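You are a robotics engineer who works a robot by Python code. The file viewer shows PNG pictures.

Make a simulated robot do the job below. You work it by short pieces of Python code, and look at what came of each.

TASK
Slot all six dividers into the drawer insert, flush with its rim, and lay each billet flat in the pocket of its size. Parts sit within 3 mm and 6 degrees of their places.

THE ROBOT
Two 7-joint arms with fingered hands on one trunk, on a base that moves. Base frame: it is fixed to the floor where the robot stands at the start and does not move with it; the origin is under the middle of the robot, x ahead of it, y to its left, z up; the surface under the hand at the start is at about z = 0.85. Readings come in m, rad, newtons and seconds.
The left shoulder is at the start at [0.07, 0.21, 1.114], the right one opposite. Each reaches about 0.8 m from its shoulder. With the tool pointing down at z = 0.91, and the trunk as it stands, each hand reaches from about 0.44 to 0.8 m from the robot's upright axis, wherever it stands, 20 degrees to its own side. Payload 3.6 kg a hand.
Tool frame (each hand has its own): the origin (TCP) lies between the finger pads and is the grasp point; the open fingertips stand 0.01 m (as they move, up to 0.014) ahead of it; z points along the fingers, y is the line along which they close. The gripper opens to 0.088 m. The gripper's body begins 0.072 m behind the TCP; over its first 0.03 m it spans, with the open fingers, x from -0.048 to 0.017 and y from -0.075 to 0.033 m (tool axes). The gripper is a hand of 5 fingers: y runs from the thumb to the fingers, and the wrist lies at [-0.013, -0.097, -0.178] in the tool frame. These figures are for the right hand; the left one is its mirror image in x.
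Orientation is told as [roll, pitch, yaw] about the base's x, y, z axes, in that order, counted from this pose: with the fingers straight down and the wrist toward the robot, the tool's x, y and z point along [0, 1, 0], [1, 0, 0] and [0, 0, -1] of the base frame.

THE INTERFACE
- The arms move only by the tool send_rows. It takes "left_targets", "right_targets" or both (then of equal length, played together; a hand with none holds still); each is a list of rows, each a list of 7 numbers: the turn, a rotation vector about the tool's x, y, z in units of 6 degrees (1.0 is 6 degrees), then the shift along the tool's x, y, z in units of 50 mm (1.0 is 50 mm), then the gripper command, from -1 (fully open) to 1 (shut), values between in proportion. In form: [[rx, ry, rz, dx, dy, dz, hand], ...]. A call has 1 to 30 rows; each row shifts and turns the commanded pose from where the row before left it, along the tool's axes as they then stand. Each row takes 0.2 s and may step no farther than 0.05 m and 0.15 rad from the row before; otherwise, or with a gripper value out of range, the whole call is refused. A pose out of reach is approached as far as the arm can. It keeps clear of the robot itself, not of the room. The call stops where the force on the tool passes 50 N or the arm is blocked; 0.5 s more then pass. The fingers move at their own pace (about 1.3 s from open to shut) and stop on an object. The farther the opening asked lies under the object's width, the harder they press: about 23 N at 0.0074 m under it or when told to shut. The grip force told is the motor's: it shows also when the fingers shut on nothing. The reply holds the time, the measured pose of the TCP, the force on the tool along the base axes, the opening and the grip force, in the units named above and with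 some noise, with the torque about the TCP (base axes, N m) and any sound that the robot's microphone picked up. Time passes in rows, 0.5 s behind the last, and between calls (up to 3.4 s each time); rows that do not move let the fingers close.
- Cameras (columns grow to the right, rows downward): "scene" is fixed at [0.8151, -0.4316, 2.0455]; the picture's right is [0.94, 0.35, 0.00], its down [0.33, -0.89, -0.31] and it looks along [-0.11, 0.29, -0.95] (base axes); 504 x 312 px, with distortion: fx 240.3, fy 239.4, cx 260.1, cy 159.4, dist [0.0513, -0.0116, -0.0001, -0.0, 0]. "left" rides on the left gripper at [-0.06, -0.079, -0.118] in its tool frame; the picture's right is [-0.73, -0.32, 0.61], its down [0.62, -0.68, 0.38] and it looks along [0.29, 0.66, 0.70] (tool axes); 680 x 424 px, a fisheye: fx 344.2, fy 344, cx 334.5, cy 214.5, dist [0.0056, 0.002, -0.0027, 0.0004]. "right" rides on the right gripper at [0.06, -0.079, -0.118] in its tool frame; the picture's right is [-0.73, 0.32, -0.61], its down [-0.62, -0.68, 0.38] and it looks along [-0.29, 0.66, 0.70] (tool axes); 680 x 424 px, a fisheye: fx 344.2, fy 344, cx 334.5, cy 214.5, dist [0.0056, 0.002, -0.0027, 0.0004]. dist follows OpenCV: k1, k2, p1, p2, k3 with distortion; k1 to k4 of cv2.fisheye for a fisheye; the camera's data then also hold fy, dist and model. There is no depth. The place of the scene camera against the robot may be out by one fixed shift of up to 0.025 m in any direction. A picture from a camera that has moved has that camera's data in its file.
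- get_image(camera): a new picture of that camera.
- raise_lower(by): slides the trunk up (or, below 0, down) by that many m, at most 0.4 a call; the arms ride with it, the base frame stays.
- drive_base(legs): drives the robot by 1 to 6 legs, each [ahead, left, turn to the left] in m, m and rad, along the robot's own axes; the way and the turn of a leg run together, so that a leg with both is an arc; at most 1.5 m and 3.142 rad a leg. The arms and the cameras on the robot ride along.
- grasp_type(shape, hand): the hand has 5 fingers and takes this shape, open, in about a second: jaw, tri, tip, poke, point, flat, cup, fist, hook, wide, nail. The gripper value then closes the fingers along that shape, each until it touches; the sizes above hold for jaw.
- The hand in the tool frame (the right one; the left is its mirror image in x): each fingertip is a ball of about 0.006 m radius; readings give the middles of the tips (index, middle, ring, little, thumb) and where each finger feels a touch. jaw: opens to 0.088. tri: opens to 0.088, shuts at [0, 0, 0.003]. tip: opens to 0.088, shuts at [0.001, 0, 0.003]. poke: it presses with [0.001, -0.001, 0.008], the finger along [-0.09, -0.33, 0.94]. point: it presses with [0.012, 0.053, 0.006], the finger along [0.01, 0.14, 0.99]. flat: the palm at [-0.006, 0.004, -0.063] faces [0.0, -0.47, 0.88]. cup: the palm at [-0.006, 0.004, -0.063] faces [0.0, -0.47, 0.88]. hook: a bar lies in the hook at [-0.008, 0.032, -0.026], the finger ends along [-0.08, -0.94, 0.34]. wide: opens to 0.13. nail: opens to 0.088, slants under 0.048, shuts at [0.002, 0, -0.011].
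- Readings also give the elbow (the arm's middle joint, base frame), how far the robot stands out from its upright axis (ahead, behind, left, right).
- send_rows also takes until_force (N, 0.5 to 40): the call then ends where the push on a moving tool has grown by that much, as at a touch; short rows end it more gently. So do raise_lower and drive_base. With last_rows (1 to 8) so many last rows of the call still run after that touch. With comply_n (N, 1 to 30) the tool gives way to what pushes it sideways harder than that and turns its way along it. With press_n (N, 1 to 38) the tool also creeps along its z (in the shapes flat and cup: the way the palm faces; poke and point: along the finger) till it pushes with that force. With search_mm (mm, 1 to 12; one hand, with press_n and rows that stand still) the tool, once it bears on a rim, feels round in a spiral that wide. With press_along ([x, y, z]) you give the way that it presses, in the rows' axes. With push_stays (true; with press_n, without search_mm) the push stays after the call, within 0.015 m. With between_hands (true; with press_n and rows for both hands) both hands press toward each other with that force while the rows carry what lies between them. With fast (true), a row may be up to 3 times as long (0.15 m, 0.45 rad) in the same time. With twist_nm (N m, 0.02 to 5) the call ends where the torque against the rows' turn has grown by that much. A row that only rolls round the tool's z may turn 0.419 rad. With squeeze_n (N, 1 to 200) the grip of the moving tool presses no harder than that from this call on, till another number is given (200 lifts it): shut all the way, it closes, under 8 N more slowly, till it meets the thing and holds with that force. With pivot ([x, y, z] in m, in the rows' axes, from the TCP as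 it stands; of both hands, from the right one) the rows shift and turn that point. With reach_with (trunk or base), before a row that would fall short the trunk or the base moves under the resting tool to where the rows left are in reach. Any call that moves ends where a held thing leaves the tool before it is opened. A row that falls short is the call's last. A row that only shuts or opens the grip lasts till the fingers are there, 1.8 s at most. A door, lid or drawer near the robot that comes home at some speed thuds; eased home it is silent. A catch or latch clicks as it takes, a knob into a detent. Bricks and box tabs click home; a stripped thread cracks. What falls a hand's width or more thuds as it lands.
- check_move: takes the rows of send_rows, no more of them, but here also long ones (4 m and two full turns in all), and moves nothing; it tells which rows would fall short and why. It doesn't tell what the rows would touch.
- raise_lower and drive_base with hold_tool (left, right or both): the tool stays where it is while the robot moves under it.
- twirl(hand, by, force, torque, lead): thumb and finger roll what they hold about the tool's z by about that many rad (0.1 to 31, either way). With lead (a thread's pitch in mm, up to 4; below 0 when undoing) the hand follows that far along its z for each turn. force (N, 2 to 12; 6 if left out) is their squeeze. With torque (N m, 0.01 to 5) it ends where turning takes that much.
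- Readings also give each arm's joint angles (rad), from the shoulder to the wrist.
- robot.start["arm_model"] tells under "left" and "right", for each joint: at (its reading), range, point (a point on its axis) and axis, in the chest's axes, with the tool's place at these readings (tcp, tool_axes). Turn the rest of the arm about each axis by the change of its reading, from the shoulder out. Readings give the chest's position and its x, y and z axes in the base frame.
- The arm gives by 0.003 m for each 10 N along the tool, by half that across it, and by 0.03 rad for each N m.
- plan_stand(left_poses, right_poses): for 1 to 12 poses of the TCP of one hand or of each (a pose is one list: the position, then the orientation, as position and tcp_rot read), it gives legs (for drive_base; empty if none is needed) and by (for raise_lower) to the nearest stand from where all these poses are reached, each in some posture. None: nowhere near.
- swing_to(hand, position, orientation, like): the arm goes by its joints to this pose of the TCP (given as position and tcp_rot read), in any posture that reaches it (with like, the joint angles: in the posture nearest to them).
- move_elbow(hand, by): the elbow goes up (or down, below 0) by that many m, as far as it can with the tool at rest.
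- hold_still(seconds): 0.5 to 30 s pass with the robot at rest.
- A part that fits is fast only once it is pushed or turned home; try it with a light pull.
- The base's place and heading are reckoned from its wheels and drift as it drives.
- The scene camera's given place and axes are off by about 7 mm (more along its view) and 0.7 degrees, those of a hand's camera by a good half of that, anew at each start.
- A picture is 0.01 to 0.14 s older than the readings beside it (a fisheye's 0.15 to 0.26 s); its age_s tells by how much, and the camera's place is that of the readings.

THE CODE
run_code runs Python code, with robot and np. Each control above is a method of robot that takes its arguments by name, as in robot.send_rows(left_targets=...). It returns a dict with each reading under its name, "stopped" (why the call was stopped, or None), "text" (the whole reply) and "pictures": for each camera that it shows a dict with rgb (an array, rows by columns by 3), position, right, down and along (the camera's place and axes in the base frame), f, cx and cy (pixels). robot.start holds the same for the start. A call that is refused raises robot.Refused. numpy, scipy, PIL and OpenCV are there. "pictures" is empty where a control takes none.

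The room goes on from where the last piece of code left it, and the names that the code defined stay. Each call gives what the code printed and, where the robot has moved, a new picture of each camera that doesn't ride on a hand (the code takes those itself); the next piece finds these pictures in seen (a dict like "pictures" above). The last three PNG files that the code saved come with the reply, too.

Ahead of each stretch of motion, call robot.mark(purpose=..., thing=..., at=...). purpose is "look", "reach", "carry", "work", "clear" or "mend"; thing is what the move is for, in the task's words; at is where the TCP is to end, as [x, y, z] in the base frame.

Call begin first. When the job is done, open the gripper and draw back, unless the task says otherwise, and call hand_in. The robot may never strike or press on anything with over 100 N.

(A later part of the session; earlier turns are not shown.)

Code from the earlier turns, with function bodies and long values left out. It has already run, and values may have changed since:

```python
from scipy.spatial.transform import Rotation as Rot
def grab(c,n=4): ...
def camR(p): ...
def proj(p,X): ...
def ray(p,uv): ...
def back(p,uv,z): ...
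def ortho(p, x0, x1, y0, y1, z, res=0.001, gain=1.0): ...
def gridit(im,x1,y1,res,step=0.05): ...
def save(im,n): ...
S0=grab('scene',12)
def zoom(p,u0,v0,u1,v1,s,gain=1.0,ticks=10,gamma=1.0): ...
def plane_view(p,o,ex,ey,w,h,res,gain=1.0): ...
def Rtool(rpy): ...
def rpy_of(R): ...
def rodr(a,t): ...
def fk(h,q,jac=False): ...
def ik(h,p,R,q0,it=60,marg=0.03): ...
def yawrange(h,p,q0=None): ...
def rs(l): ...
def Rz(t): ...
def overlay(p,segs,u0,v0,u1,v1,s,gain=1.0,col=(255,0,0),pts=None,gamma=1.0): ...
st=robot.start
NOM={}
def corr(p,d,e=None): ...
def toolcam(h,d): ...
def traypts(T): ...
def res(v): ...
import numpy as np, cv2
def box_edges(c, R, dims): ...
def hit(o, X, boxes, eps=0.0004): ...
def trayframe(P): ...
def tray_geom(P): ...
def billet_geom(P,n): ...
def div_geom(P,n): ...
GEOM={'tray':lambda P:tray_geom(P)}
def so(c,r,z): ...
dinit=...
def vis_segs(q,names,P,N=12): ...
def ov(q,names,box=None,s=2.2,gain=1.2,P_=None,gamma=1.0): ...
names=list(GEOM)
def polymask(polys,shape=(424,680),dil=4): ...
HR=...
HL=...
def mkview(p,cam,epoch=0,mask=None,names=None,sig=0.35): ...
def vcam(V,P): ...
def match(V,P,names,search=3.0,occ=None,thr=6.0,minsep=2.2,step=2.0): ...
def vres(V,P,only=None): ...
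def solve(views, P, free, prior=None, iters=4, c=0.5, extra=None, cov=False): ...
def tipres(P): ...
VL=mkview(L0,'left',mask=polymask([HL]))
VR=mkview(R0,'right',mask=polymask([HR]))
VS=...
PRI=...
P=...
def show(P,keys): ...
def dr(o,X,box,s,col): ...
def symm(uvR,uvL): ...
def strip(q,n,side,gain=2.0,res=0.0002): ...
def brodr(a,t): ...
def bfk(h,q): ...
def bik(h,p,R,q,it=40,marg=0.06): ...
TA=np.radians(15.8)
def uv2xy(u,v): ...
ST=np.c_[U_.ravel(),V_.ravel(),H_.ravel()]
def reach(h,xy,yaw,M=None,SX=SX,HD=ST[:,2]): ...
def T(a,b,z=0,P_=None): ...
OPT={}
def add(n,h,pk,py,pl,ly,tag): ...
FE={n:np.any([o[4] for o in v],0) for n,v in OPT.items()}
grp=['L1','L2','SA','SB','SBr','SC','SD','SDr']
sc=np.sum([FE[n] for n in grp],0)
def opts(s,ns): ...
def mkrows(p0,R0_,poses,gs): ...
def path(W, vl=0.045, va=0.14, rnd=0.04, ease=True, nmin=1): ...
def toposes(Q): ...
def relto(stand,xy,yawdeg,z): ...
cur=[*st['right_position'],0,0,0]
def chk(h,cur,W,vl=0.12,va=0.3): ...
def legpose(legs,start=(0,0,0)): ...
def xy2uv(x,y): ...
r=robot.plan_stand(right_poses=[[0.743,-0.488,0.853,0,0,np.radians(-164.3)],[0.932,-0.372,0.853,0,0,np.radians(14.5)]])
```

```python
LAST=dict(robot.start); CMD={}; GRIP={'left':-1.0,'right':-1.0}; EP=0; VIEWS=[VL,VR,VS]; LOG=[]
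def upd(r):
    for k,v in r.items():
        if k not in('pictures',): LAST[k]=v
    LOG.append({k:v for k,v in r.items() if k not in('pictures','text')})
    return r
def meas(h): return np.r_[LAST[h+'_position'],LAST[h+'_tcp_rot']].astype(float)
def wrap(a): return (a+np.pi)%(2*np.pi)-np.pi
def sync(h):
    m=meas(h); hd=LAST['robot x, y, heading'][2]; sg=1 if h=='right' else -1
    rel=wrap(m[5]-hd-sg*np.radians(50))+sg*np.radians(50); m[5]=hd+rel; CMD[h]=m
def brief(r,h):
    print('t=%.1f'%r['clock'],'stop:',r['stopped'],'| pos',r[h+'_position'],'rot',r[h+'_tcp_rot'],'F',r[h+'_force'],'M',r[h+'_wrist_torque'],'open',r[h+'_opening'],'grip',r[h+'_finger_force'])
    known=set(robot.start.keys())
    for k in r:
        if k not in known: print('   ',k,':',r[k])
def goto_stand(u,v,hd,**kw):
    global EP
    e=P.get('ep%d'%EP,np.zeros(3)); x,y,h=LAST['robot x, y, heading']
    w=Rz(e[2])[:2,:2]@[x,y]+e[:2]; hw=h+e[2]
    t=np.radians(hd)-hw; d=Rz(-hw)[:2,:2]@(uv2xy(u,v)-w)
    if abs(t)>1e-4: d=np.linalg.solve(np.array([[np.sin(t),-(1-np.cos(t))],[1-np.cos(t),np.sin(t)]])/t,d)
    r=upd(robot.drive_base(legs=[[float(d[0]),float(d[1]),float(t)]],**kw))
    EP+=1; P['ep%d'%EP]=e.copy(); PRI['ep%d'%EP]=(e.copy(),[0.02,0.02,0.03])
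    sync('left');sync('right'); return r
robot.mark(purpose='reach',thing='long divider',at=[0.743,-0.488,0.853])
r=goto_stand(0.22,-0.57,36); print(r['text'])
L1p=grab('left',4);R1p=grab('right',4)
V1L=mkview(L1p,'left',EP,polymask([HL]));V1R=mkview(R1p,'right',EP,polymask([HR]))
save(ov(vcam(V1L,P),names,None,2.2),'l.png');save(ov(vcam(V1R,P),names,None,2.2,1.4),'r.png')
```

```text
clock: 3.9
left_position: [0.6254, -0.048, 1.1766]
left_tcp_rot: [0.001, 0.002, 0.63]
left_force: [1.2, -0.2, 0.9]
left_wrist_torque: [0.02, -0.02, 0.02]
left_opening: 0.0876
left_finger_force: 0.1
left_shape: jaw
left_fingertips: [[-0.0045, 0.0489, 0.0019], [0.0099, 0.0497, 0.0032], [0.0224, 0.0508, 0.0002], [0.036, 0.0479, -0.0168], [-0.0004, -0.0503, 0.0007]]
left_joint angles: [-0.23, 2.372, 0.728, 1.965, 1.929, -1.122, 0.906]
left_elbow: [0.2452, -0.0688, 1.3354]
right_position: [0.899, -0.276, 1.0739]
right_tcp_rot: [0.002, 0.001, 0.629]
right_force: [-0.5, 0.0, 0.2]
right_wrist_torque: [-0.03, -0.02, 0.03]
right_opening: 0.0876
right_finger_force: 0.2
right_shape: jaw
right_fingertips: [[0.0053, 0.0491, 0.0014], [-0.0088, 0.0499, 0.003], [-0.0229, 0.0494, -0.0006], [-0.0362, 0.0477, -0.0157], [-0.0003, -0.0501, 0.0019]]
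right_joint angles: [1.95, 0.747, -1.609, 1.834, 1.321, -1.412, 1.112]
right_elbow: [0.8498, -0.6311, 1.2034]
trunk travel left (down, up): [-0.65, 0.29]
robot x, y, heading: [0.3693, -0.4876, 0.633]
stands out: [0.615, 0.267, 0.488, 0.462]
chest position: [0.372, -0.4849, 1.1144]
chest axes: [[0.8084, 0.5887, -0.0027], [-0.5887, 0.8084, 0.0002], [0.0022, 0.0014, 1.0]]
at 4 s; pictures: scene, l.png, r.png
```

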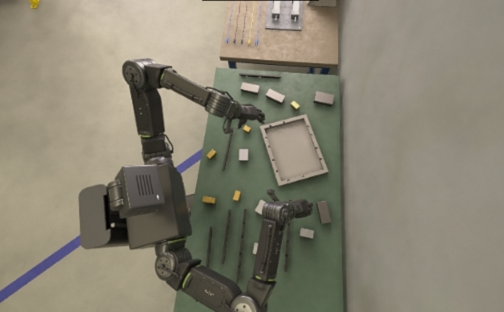

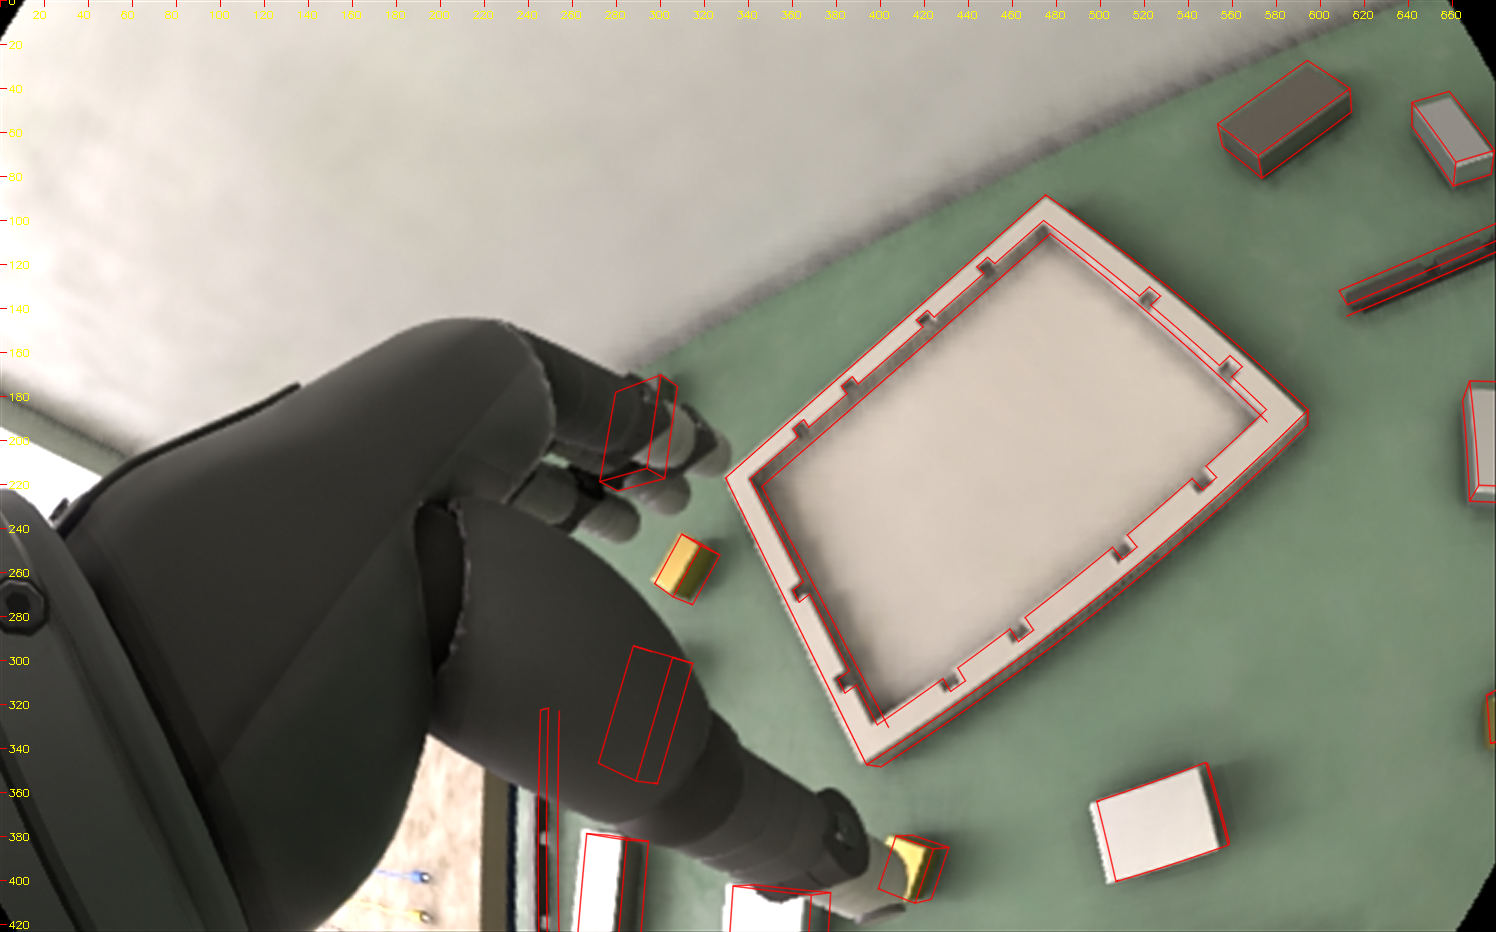

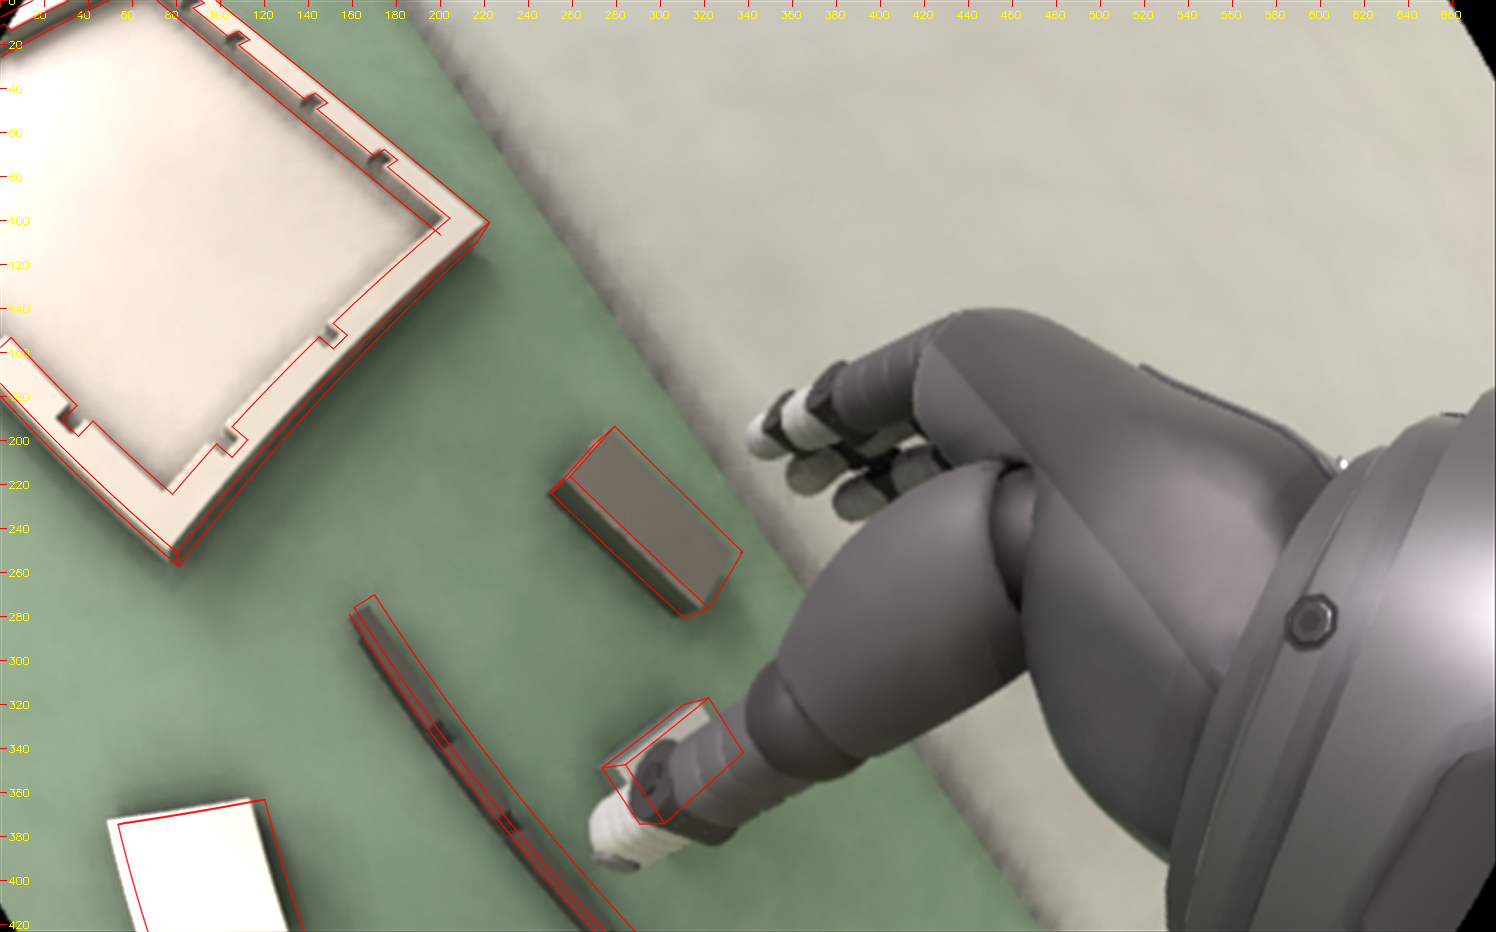

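```python
save(zoom(R1p,140,255,300,424,6,2.2,10),'r.png')
save(np.hstack([zoom(L1p,600,90,680,160,9,2.5,10),zoom(R1p,10,160,130,230,9,1.1,10)]),'l.png')
def refit(views,free,searches=(4,2.5,1.5),nm=None,it=2,extra=tipres,rematch=None):
    global P
    for s in searches:
        for V in (rematch or views):
            n_=V['names'] or nm or names
            if V['cam']=='scene': match(V,P,n_,min(s,1.5),step=1.2,minsep=1.6)
            else: match(V,P,n_,s,occ=V.get('occ'))
        P=solve(views,P,free,PRI,it,c=max(0.4,s/4),extra=extra)
    print('rms',round(P['_rms'],3))
P['dv'][:]=[0.010,0.016,0.3215,0.2445]
refit([V1L,V1R],['ep1'],(6,3),nm=['tray'],extra=None)
print(P['ep1'])
VIEWS+=[V1L,V1R]
allfree=[k for k in P if not k.startswith('_')]
refit(VIEWS,allfree,(4,2.5,1.5))
show(P,allfree)
for V in VIEWS:
    r=vres(V,P);print(V['cam'],V['epoch'],{n:round(float(np.median(np.abs(a))*1.48),2) for n,a in r.items() if len(a)>15})
```

```text
rms 0.495
[ 0.0022 -0.0118  0.012 ]
rms 0.202
cam_left [-0.0033 -0.0019  0.014   0.0031  0.007   0.0032] +- [0.4 0.3 0.7 1.1 0.7 1. ]
cam_right [ 0.001  -0.0003  0.0016 -0.0075  0.0006  0.0063] +- [0.4 0.4 1.  1.1 0.8 1.1]
cam_scene [ 0.0177  0.0015  0.0027 -0.004  -0.0182 -0.0016] +- [4.  2.9 2.8 2.  3.1 1.7]
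z0 [0.8436] +- [1.7]
tray [0.6087 0.0959 0.6427] +- [0.9 0.3 1.5]
traydim [0.3387 0.2615 0.0182 0.0203 0.0043] +- [1.1 0.9 0.1 0.2 0.2]
slota [0.0752 0.1254 0.2021 0.2639] +- [0.4 0.5 0.7 0.9]
slotb [0.0547 0.1314] +- [0.3 0.5]
slot [0.0112 0.0097] +- [0.3 0.1]
bh [0.0239] +- [0.2]
dv [0.0111 0.0135 0.3211 0.2476] +- [ 0.3  0.5 16.4  1.8]
St1 [0.4706 0.3013 0.1168 0.1004 0.0456] +- [0.7 0.8 3.6 0.6 0.3]
St2 [ 0.6232  0.3015 -0.1469  0.1013  0.0456] +- [1.1 0.9 5.2 0.9 0.6]
St3 [0.8817 0.3803 0.0957 0.0984 0.0618] +- [ 2.   1.5 15.   1.6  1.1]
St4 [ 0.4099  0.1278 -0.9632  0.1011  0.0337] +- [0.5 0.4 3.2 0.4 0.2]
St5 [ 1.0546 -0.2189 -1.062   0.1021  0.0455] +- [2.4 1.2 4.2 0.8 0.6]
Al1 [ 0.4944  0.1461 -1.4481  0.0612  0.0453] +- [0.6 0.4 5.9 0.3 0.3]
Al2 [ 0.5877 -0.0867 -1.2136  0.0619  0.0454] +- [0.9 0.6 3.7 0.3 0.2]
Al3 [ 0.7794 -0.3058 -0.1501  0.0605  0.0604] +- [1.6 1.8 3.6 0.3 2.6]
Al4 [ 0.8309 -0.4842  0.1822  0.0613  0.0466] +- [ 1.9  1.8 16.6  1.1  0.9]
Al5 [ 1.0076 -0.3404  0.1765  0.0609  0.0348] +- [2.3 1.4 9.6 0.7 0.4]
Br1 [ 0.7446  0.2841 -0.4519  0.0456  0.0255] +- [ 1.4  0.9 13.1  0.8  0.5]
Br2 [ 0.5484  0.0578 -0.1792  0.0348  0.0255] +- [0.8 0.3 9.4 0.3 0.2]
Br3 [ 0.428  -0.1405  1.2509  0.0429  0.0274] +- [ 1.   1.2 18.5  2.   1.5]
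Br4 [ 0.6361 -0.2952 -1.4904  0.0465  0.0254] +- [ 1.2  1.2 14.2  1.   0.6]
Br5 [ 0.5163 -0.3606  0.1883  0.0609  0.0261] +- [ 1.4  1.8 18.6  2.2  2.2]
L1 [ 0.9292 -0.3732 -1.318 ] +- [2.7 8.  2.2]
L2 [ 0.7399 -0.4868 -1.2982] +- [2.7 8.2 2.6]
SA [0.4913 0.3988 0.218 ] +- [19.5  4.6  8.2]
SB [ 0.4943 -0.0802 -1.372 ] +- [0.7 1.  3. ]
SC [ 0.661  -0.4882 -1.3047] +- [1.4 2.3 3.8]
SD [ 0.6176 -0.5921 -1.2567] +- [1.8 3.9 5.8]
bias_left [-0.0324] +- [32.]
bias_right [-0.0411] +- [40.8]
bias_scene [-0.0059] +- [27.2]
ep1 [-0.0001 -0.0093  0.01  ] +- [0.9 1.1 0.4]
left 0 {'tray': 0.22, 'St1': 0.19, 'St2': 0.22, 'St4': 0.08, 'Al1': 0.08, 'Al2': 0.36, 'Al3': 0.48, 'Br1': 0.41, 'Br2': 0.13, 'Br4': 0.12, 'L2': 0.24, 'SB': 0.19}
right 0 {'tray': 0.22, 'St5': 0.35, 'Al2': 0.18, 'Al3': 0.36, 'Br1': 0.24, 'Br2': 0.12, 'L2': 0.22, 'SB': 1.75, 'SC': 0.17, 'SD': 0.34}
scene 0 {'tray': 0.18, 'St1': 0.14, 'St2': 0.17, 'St3': 0.08, 'St4': 0.14, 'St5': 0.16, 'Al1': 0.24, 'Al3': 0.15, 'Al4': 0.07, 'Al5': 0.1, 'L1': 0.26, 'L2': 0.46, 'SA': 0.35, 'SC': 0.21, 'SD': 0.31}
left 1 {'tray': 0.16, 'St1': 0.33, 'St5': 0.18, 'Al2': 0.1, 'Al3': 0.28, 'Al5': 0.15, 'Br1': 0.23, 'Br2': 0.39, 'L1': 0.16, 'SA': 1.25}
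right 1 {'tray': 0.19, 'St5': 0.16, 'Al3': 0.11, 'Al5': 0.38, 'L1': 0.26}
at 4 s; pictures: r.png, l.png
```

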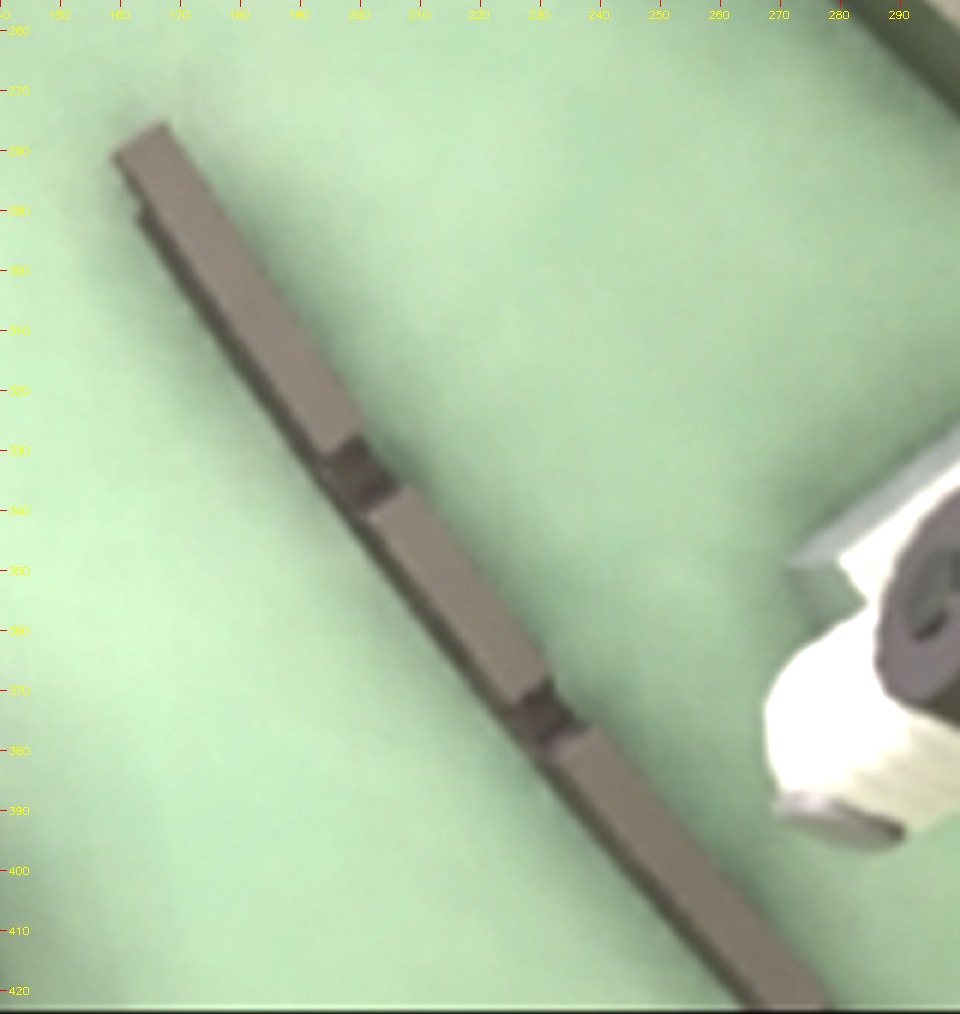

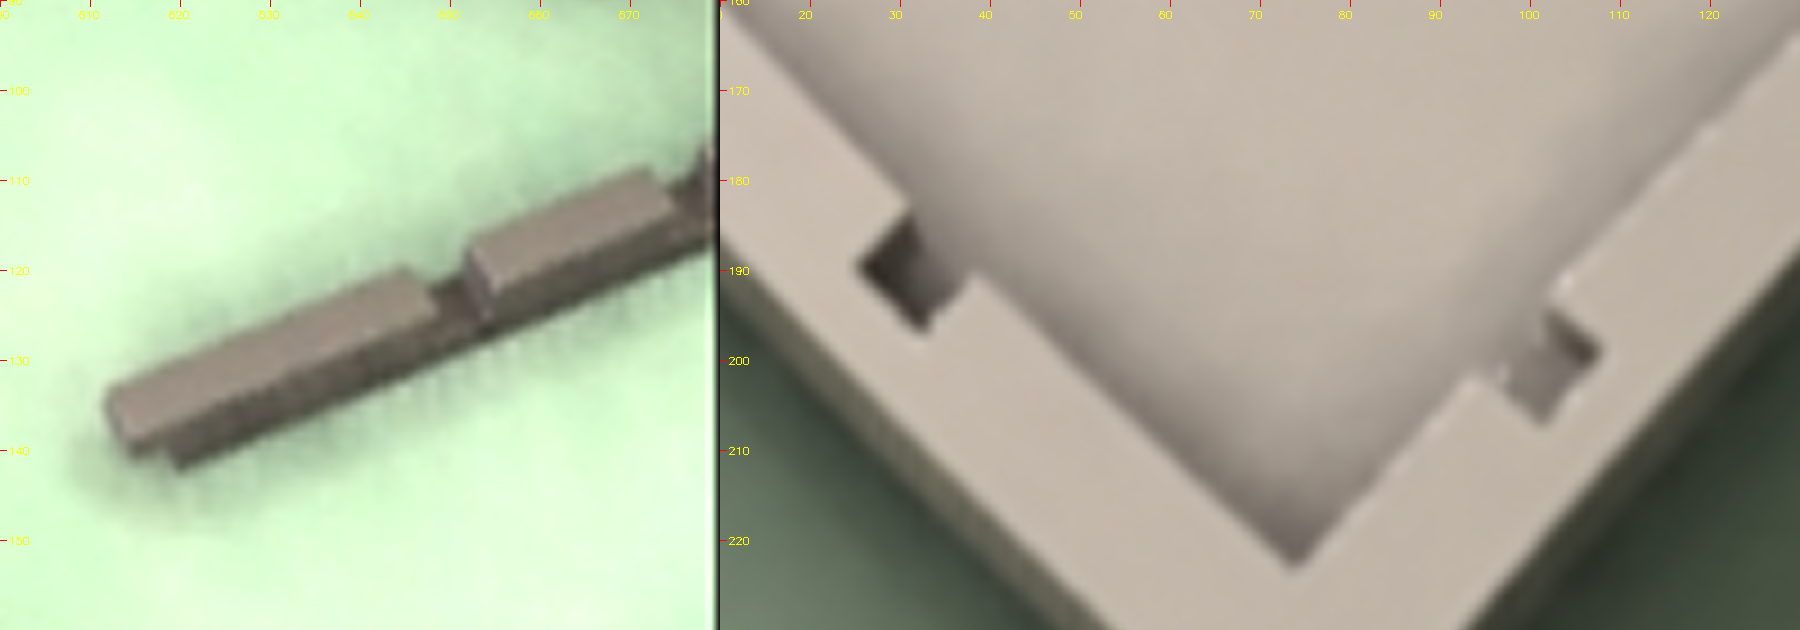

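```python
P['dv']=np.array([0.010,0.016,0.0088,0.0006,0.006,0.0115,0.008]) # thick,height,ear beyond wall,body gap per end,ear height,notch w,notch depth
def div_local(P,kind):
    t,H,e,c,he,nw,nd=P['dv'];La,Lb,w=P['traydim'][:3]
    Lt=(La if kind=='L' else Lb);hi=Lt/2-w;xe=hi+e;xb=hi-c;ns=(P['slota'] if kind=='L' else P['slotb'])-Lt/2
    if kind=='L':
        prof=[(-xb,0),(xb,0),(xb,H-he),(xe,H-he),(xe,H)]
        for n in ns[::-1]: prof+=[(n+nw/2,H),(n+nw/2,H-nd),(n-nw/2,H-nd),(n-nw/2,H)]
        prof+=[(-xe,H),(-xe,H-he),(-xb,H-he)]
    else:
        prof=[(-xb,0)]
        for n in ns: prof+=[(n-nw/2,0),(n-nw/2,nd),(n+nw/2,nd),(n+nw/2,0)]
        prof+=[(xb,0),(xb,H-he),(xe,H-he),(xe,H),(-xe,H),(-xe,H-he),(-xb,H-he)]
    pr=np.array(prof);n=len(pr);A=np.c_[pr[:,0],np.full(n,-t/2),pr[:,1]];B=A+[0,t,0]
    E=np.concatenate([np.stack([A,np.roll(A,-1,0)],1),np.stack([B,np.roll(B,-1,0)],1),np.stack([A,B],1)])
    bx=[]
    def b(x0,x1,z0,z1): bx.append((np.array([(x0+x1)/2,0,z0]),(x1-x0,t,z1-z0)))
    xs=[-xb]+[v for n in ns for v in (n-nw/2,n+nw/2)]+[xb]
    for i in range(0,len(xs),2): b(xs[i],xs[i+1],0,H)
    if kind=='L':
        b(-xb,xb,0,H-nd);b(-xe,xs[1],H-he,H);b(xs[-2],xe,H-he,H)
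    else:
        b(-xb,xb,nd,H);b(-xe,xe,H-he,H)
    return E,bx
def place_geom(loc,c,R):
    E,bx=loc;return E@R.T+c,[(c+R@o,R,d) for o,d in bx]
def div_geom(P,n):
    x,y,th=P[n];return place_geom(div_local(P,n[0]),np.array([x,y,P['z0'][0]]),Rz(th))
P['L2'][2]+=np.pi; P['SA'][2]=0.2722; P['SA'][:2]=so(206,696,0.858)[:2]*0+P['SA'][:2]
Sc=vcam(VS,P)
for n,(a,b) in dinit.items():
    m=back(Sc,proj(S0,np.array([[1.2-(a[1]+b[1])/2000,0.6-(a[0]+b[0])/2000,0.88]])),P['z0'][0]+0.014)[0]; print(n,m,P[n])
    if n!='SB': P[n][:2]=m[:2]
PRI['dv']=(P['dv'].copy(),0.002)
allfree=[k for k in P if not k.startswith('_')]
refit(VIEWS,allfree,(3,2,1.5))
show(P,['dv','L1','L2','SA','SB','SC','SD','z0','traydim'])
save(np.hstack([ov(vcam(V1R,P),names,(140,255,300,424),5,2.2),ov(vcam(V1L,P),names,(590,70,680,164),9,2.2)[:845]]),'r.png')
```

```text
L1 [ 0.9296 -0.3777  0.8576] [ 0.9292 -0.3732 -1.318 ]
L2 [ 0.7429 -0.4939  0.8576] [ 0.7399 -0.4868  1.8434]
SA [0.4935 0.3972 0.8576] [0.4913 0.3988 0.2722]
SB [ 0.4952 -0.0809  0.8576] [ 0.4943 -0.0802 -1.372 ]
SC [ 0.6612 -0.4864  0.8576] [ 0.661  -0.4882 -1.3047]
SD [ 0.6174 -0.5914  0.8576] [ 0.6176 -0.5921 -1.2567]
rms 0.199
dv [0.0108 0.015  0.0089 0.001  0.0065 0.0117 0.0089] +- [0.2 0.3 0.7 1.4 1.1 0.8 0.9]
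L1 [ 0.9297 -0.3746 -1.3165] +- [2.  1.5 2.2]
L2 [ 0.7415 -0.4933  1.8445] +- [1.6 2.5 2.9]
SA [0.4907 0.4033 0.2732] +- [19.3  5.5  5.9]
SB [ 0.4946 -0.0823 -1.3716] +- [0.7 1.6 2.7]
SC [ 0.6602 -0.4853 -1.3052] +- [1.4 2.2 4.3]
SD [ 0.618  -0.5918 -1.261 ] +- [1.7 3.8 4.9]
z0 [0.8433] +- [1.7]
traydim [0.3388 0.2616 0.0182 0.0205 0.0043] +- [1.1 0.8 0.1 0.2 0.2]
at 4 s; pictures: r.png
```

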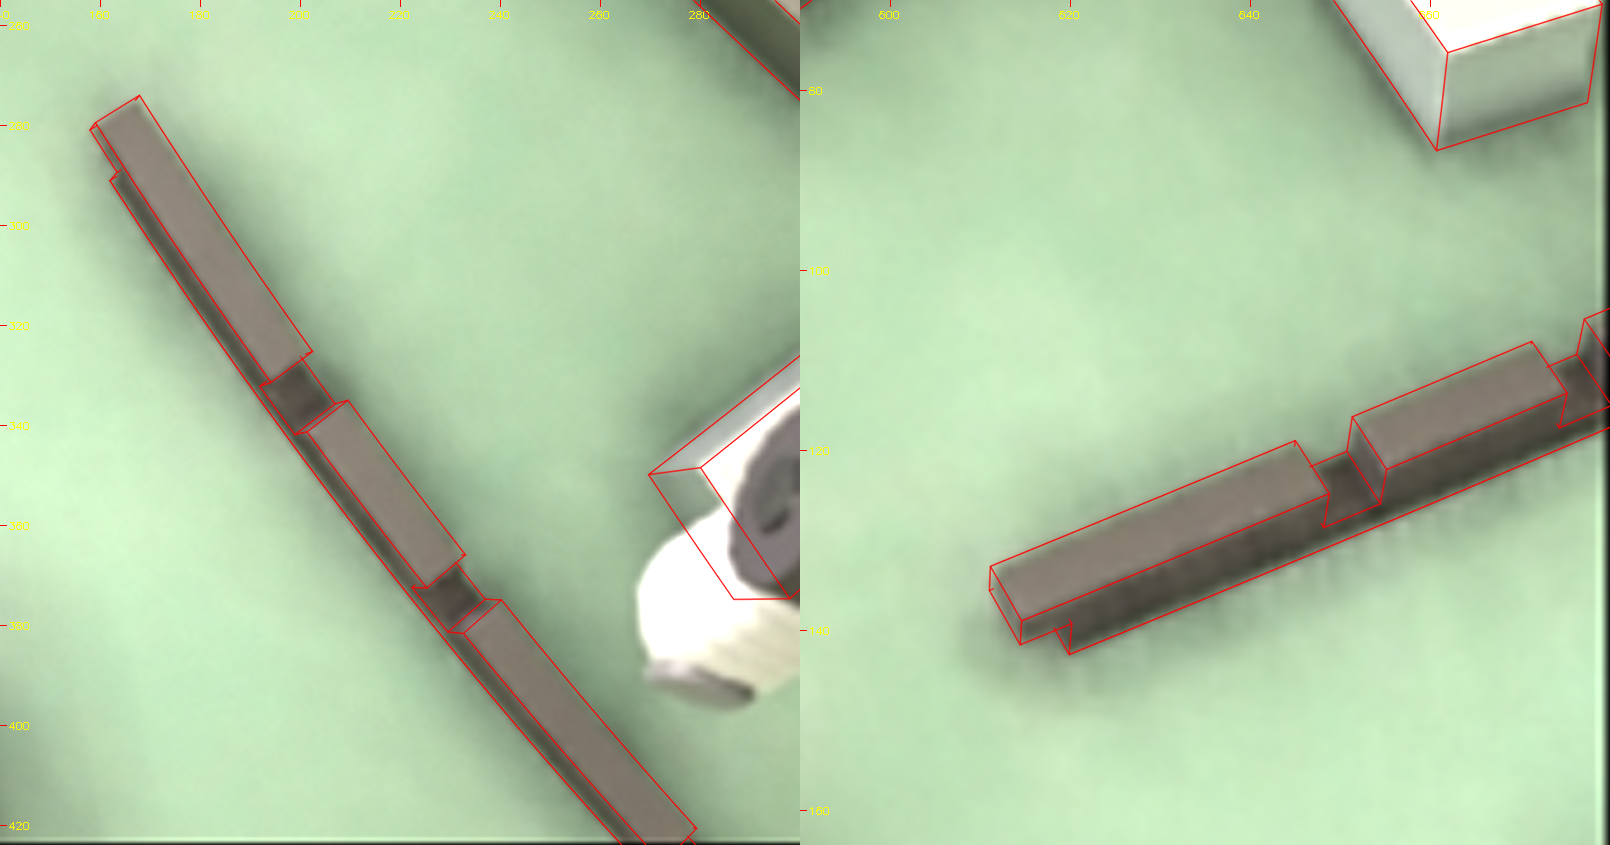

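```python
def ep(): return P.get('ep%d'%EP,np.zeros(3))
def w2o(q):
    e=ep();q=np.array(q,float);p=Rz(-e[2])@(q[:3]-[e[0],e[1],0]);return np.r_[p,q[3],q[4],q[5]-e[2]]
def o2w(q):
    e=ep();q=np.array(q,float);return np.r_[Rz(e[2])@q[:3]+[e[0],e[1],0],q[3],q[4],q[5]+e[2]]
def rel2o(x,y,z,yawdeg):
    bx,by,h=LAST['robot x, y, heading'];p=Rz(h)@[x,y,0];return np.array([bx+p[0],by+p[1],z,0,0,h+np.radians(yawdeg)])
def g_of(o): return 1-o/0.044
def plan(h,W,g=None,gat=(0,1),**kw):
    Q=path([CMD[h]]+list(W),**kw);n=len(Q);g0=GRIP[h];g=g0 if g is None else g
    f=np.clip(((np.arange(n)+1)/n-gat[0])/max(gat[1]-gat[0],1e-6),0,1)
    return Q,g0+(g-g0)*f
def check(h,Q,G,cur=None):
    cur=CMD[h] if cur is None else cur
    idx=np.unique(np.round(np.linspace(len(Q)/min(30,len(Q))-1,len(Q)-1,min(30,len(Q)))).astype(int))
    t=robot.check_move(**{h+'_targets':mkrows(cur[:3],Rtool(cur[3:]),toposes(Q[idx]),np.array(G)[idx])})['text']
    return t.split('\n')[0]
def run(plans,quiet=False,**kw):
    n=max(len(Q) for Q,G in plans.values());pl={}
    for h,(Q,G) in plans.items():
        pl[h]=(np.vstack([Q]+[Q[-1:]]*(n-len(Q))),np.r_[G,[G[-1]]*(n-len(G))])
    for k in range(0,n,30):
        a={h+'_targets':mkrows(CMD[h][:3],Rtool(CMD[h][3:]),toposes(Q[k:k+30]),G[k:k+30]) for h,(Q,G) in pl.items()}
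        r=upd(robot.send_rows(**a,**kw))
        for h,(Q,G) in pl.items(): CMD[h]=Q[k:k+30][-1].copy();GRIP[h]=float(G[k:k+30][-1])
        if r['stopped']:
            for h in pl: sync(h)
            break
    if not quiet:
        for h in pl:
            brief(r,h);d=meas(h)-CMD[h];d[3:]=wrap(d[3:]);print('    meas-cmd mm/mrad',(d*1000).round(1))
    return r
def move(h,W,g=None,gat=(0,1),pk={},**kw):
    return run({h:plan(h,W,g,gat,**pk)},**kw)
def divgrasp(n,xoff,z,flip=0):
    x,y,th=P[n];yaw=th+np.pi/2+flip*np.pi
    return np.array([x+xoff*np.cos(th),y+xoff*np.sin(th),P['z0'][0]+z,0,0,yaw])
gq=w2o(divgrasp('L1',-0.004,0.06));print(gq,CMD)
pr=plan('right',[gq+[0,0,0.05,0,0,0],gq],g_of(0.034));pl_=plan('left',[rel2o(0.47,0.42,1.09,-5)])
print(check('right',*pr),check('left',*pl_),len(pr[0]),len(pl_[0]))
sl=T(P['traydim'][0]/2,P['slotb'][0])
fut=plan('right',[gq,gq-[0,0,0.045,0,0,0],gq+[0,0,0.01,0,0,0],w2o([sl[0],sl[1],0.91,0,0,P['tray'][2]]),w2o([sl[0],sl[1],0.86,0,0,P['tray'][2]])],g_of(0.01))
print(check('right',*fut))
```

```text
[ 0.9249 -0.3706  0.9033  0.      0.      0.2443] {'left': array([ 0.6254, -0.048 ,  1.1766,  0.001 ,  0.002 ,  0.63  ]), 'right': array([ 0.899 , -0.276 ,  1.0739,  0.002 ,  0.001 ,  0.629 ])}
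every row is in reach every row is in reach 7 7
every row is in reach
at 4 s; pictures: scene
```

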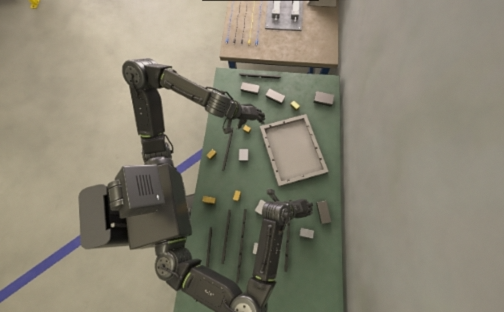

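```python
robot.mark(purpose='reach',thing='long divider',at=[float(x) for x in gq[:3]-[0,0,0.045]])
r=run({'right':pr,'left':pl_});print(r['right_fingertips'])
R2p=grab('right',4);L2p=grab('left',4)
for h,p in [('right',R2p),('left',L2p)]:
    R=Rtool(LAST[h+'_tcp_rot']);print(R.T@(p['position']-LAST[h+'_position']),Rot.from_matrix((R@NOM[h][1]).T@camR(p)).as_rotvec())
V2R=mkview(R2p,'right',EP);V2L=mkview(L2p,'left',EP,polymask([HL]))
save(ov(vcam(V2L,P),names,None,2.2),'l.png');save(ov(vcam(V2R,P),names,None,2.2,1.4),'r.png')
```

```text
t=6.7 stop: None | pos [0.9237, -0.3702, 0.9047] rot [0.0, -0.001, 0.241] F [-0.4, 0.4, 0.8] M [0.06, 0.01, -0.01] open 0.035 grip 0.0
    left joints allow a turn about the tool's z of : [1.047, -1.571]
    right joints allow a turn about the tool's z of : [1.222, -2.618]
    meas-cmd mm/mrad [-1.2  0.4  1.4  0.  -1.  -3.3]
t=6.7 stop: None | pos [0.4979, 0.1271, 1.0894] rot [0.0, -0.002, 0.544] F [-0.6, 0.3, 0.0] M [0.0, 0.0, 0.01] open 0.0876 grip 0.1
    left joints allow a turn about the tool's z of : [1.047, -1.571]
    right joints allow a turn about the tool's z of : [1.222, -2.618]
    meas-cmd mm/mrad [-1.9 -2.  -0.6  0.  -2.  -1.7]
[[0.0047, 0.0237, 0.0029], [-0.0088, 0.0236, 0.0022], [-0.0228, 0.023, -0.0005], [-0.0359, 0.0254, -0.0113], [-0.0002, -0.0236, 0.0025]]
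[ 0.0587 -0.0782 -0.1171] [0.0016 0.0018 0.0003]
[-0.0598 -0.0769 -0.1182] [-0.0007 -0.0012  0.0018]
at 7 s; pictures: scene, l.png, r.png
```

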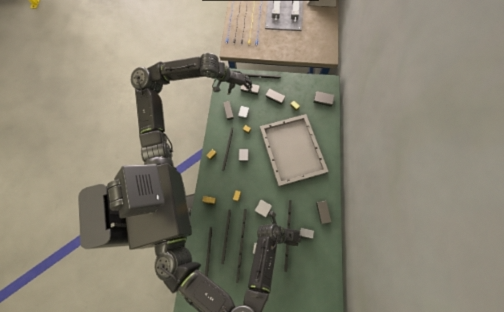

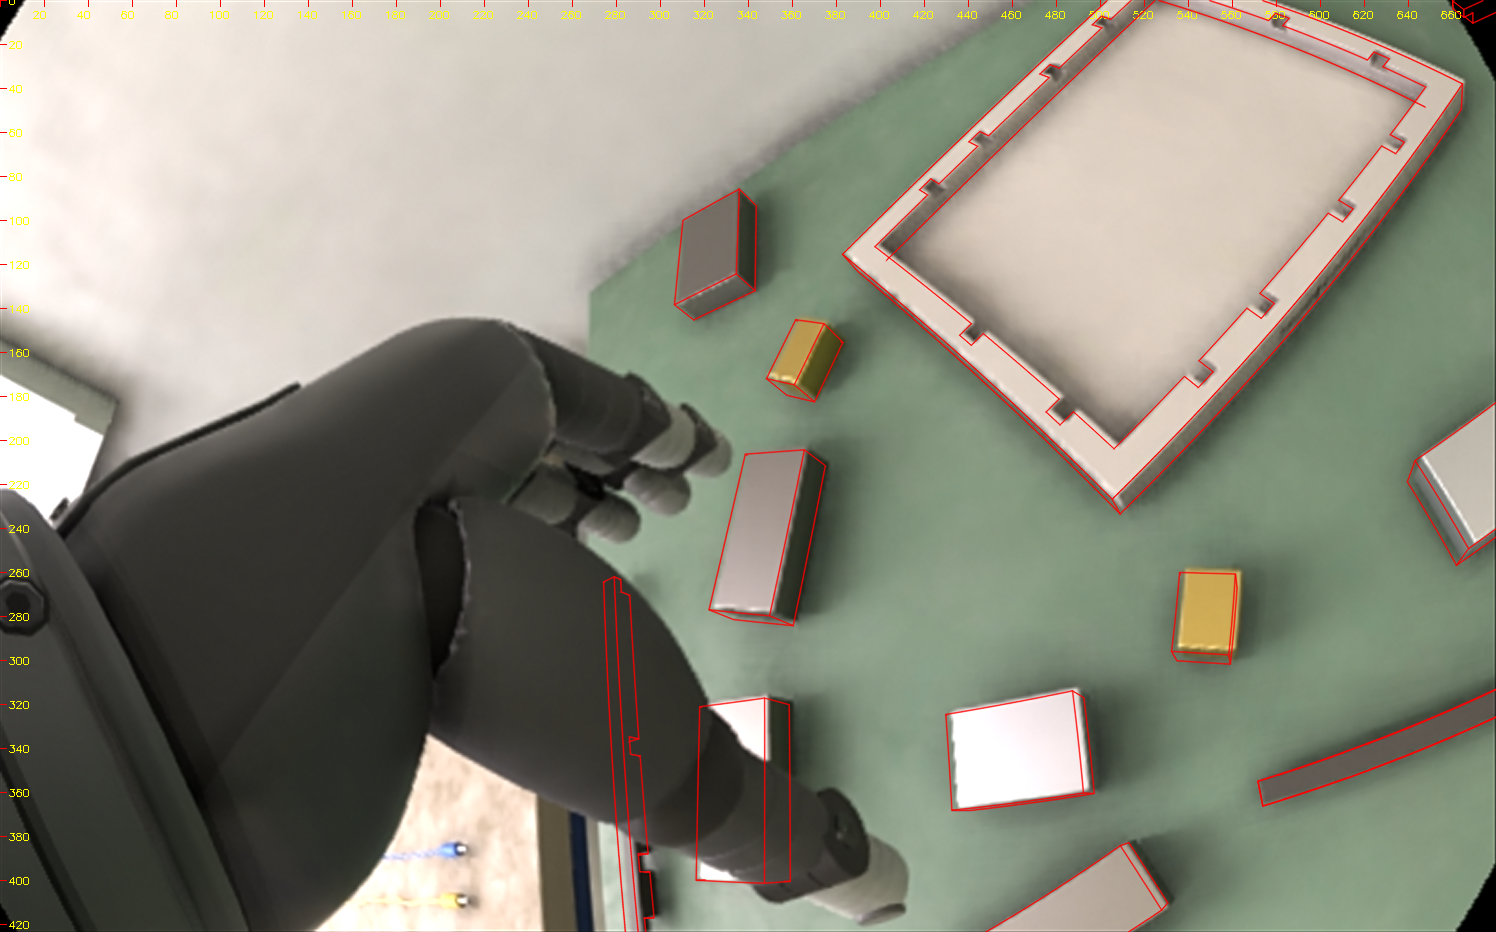

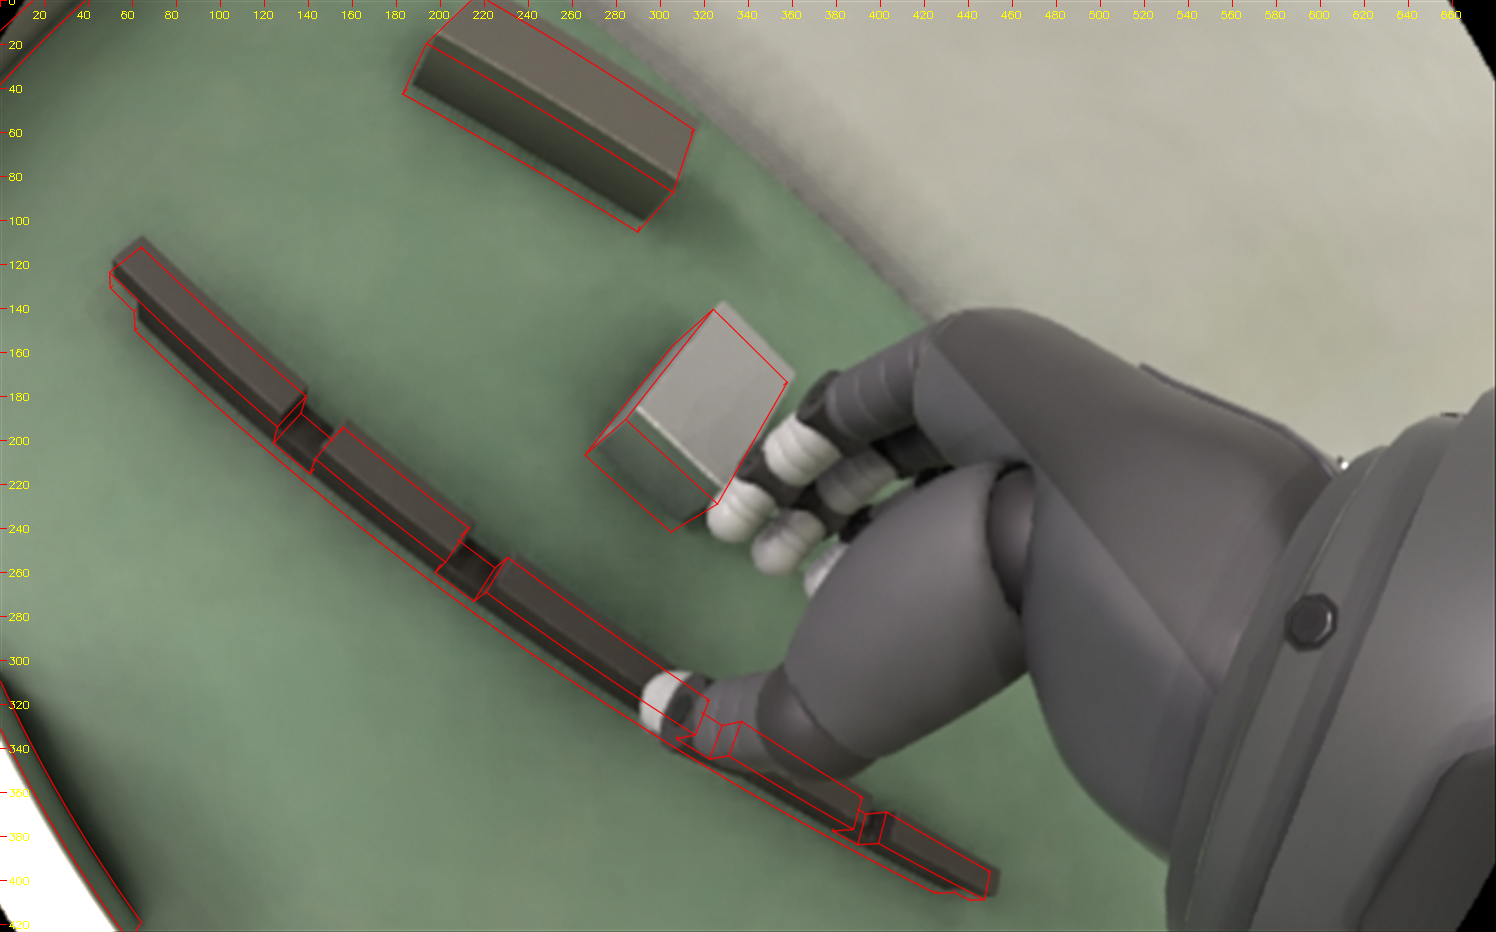

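```python
BODY={'right':[(432,141),(462,140),(520,165),(610,212),(680,170),(680,424),(530,424),(530,388),(485,352),(467,305),(440,322),(398,343),(380,355),(352,350),(343,325),(354,298),(360,275),(385,245),(415,190)],
      'left':[(232,144),(195,144),(135,174),(25,226),(0,220),(0,424),(165,424),(183,390),(196,334),(280,374),(310,385),(332,360),(322,320),(305,280),(272,250),(250,190)]}
def handmask(h,tips=None,dil=4):
    tips=np.array(LAST[h+'_fingertips'] if tips is None else tips);q=toolcam(h,P['cam_'+h]);uv=proj(q,tips);r=0.0075/np.linalg.norm(tips-q['position'],axis=1)*344
    th=np.linspace(0,6.28,16)[:,None];circ=lambda i,k=1:uv[i]+k*r[i]*np.c_[np.cos(th),np.sin(th)]
    op=np.clip((tips[0,1]-tips[4,1]-0.012)/0.088,0,1)
    if h=='right':
        f=[(432,141),(372,168-5*op),(440,230),(348,198-18*op)];t=[(360,298),(398,343),(380,355),(335,350+28*op)]+list(circ(4,1.1)+[18,8])
    else:
        f=[(232,144),(295,174-5*op),(225,235),(318,205-18*op)];t=[(322,320),(280,374),(300,385),(340,385+25*op)]+list(circ(4,1.1)+[-18,8])
    F=cv2.convexHull(np.vstack([circ(0),circ(1),circ(2),f]).astype(np.float32))[:,0];Tm=cv2.convexHull(np.vstack([circ(4,1.1),t]).astype(np.float32))[:,0]
    return polymask([BODY[h],F,Tm],dil=dil)
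V2R=mkview(R2p,'right',EP,handmask('right'))
VIEWS+=[V2L,V2R]
refit([V2R],['L1','St5','Al5'],(8,5),extra=None)
refit(VIEWS,allfree,(4,2.5,1.5))
show(P,['cam_left','cam_right','cam_scene','z0','tray','traydim','slota','slotb','slot','bh','dv','L1','ep1'])
def vstat(Vs):
    for V in Vs:
        r=vres(V,P);print(V['cam'],V['epoch'],{n:round(float(np.median(np.abs(a))*1.48),2) for n,a in r.items() if len(a)>15})
vstat(VIEWS)
def ovv(V,box=None,s=2.2,gain=1.4,nm=None,pts=True):
    q=vcam(V,P);geo=V.get('geom',GEOM);nm=nm or V['names'] or names
    EB=[geo[n](P) for n in nm];boxes=sum([b for e,b in EB],[]);segs=[]
    for E,_ in EB:
        N=10;ts=np.linspace(0,1,N+1);X=E[:,:1]+(E[:,1:]-E[:,:1])*ts[None,:,None];M=(X[:,1:]+X[:,:-1])/2
        m=~hit(q['position'],M.reshape(-1,3),boxes).reshape(-1,N)&((M-q['position'])@q['along']>0.01)
        segs+=[(X[i,j],X[i,j+1]) for i,j in zip(*np.where(m))]
    H,W=V['mask'].shape;box=box or (0,0,W,H)
    o=overlay(q,segs,*box,s,gain,pts=np.vstack([M[:,2:4] for M in V['m'].values()]) if pts and V.get('m') else None)
    cs,_=cv2.findContours(V['mask'].astype(np.uint8),cv2.RETR_LIST,cv2.CHAIN_APPROX_SIMPLE)
    cv2.polylines(o,[np.round((c[:,0]-box[:2])*s).astype(np.int32) for c in cs],True,(0,0,255),1)
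    return o
save(ovv(V2R,(30,80,480,424),3.3,1.8),'r.png')
```

```text
rms 1.311
rms 0.255
cam_left [-0.0023 -0.0041  0.0103 -0.0003  0.0052 -0.0017] +- [0.3 0.3 0.5 0.4 0.5 0.3]
cam_right [0.0009 0.0009 0.0002 0.0005 0.0013 0.0048] +- [0.3 0.2 0.5 0.5 0.5 0.4]
cam_scene [ 0.0135 -0.0026  0.0105 -0.0043 -0.0172 -0.0086] +- [3.  2.4 1.  1.8 2.4 0.9]
z0 [0.851] +- [0.5]
tray [0.6057 0.0941 0.6497] +- [0.3 0.2 0.5]
traydim [0.3348 0.2584 0.0178 0.02   0.004 ] +- [0.2 0.2 0.1 0.2 0.2]
slota [0.074  0.124  0.1998 0.261 ] +- [0.2 0.2 0.3 0.3]
slotb [0.0538 0.1298] +- [0.2 0.3]
slot [0.0113 0.0095] +- [0.2 0.1]
bh [0.0241] +- [0.1]
dv [0.0101 0.0151 0.0085 0.0015 0.0068 0.0115 0.0087] +- [0.1 0.2 0.3 0.4 0.4 0.3 0.3]
L1 [ 0.9254 -0.3694 -1.3112] +- [0.4 0.4 0.8]
ep1 [-0.003  -0.0051  0.0101] +- [0.2 0.3 0.3]
left 0 {'tray': 0.24, 'St1': 0.24, 'St2': 0.34, 'St4': 0.17, 'Al1': 0.14, 'Al2': 0.39, 'Al3': 1.04, 'Br1': 0.36, 'Br2': 0.44, 'Br4': 0.12, 'L2': 0.17, 'SB': 0.57}
right 0 {'tray': 0.27, 'St5': 0.53, 'Al2': 0.13, 'Al3': 0.5, 'Br1': 0.2, 'Br2': 0.65, 'L2': 0.16, 'SB': 0.26, 'SC': 0.21, 'SD': 0.74}
scene 0 {'tray': 0.22, 'St1': 0.23, 'St2': 0.24, 'St3': 0.23, 'St4': 0.08, 'St5': 0.53, 'Al1': 0.24, 'Al3': 0.19, 'Al4': 0.05, 'Al5': 0.14, 'L1': 0.32, 'L2': 0.81, 'SA': 0.08, 'SB': 0.81, 'SC': 0.29, 'SD': 0.53}
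left 1 {'tray': 0.15, 'St1': 0.26, 'St5': 0.6, 'Al2': 0.09, 'Al3': 1.36, 'Al5': 0.2, 'Br1': 0.25, 'Br2': 0.43, 'L1': 0.12, 'SA': 0.39}
right 1 {'tray': 0.3, 'St5': 1.7, 'Al3': 0.22, 'L1': 0.55}
left 1 {'tray': 0.18, 'St1': 0.37, 'St2': 0.42, 'St3': 0.34, 'St4': 0.21, 'Al1': 0.24, 'Al2': 0.17, 'Br1': 0.39, 'Br2': 0.38, 'SA': 0.38, 'SB': 0.33}
right 1 {'St5': 0.33, 'Al3': 0.8, 'Al5': 0.14, 'L1': 0.12}
at 7 s; pictures: r.png
```

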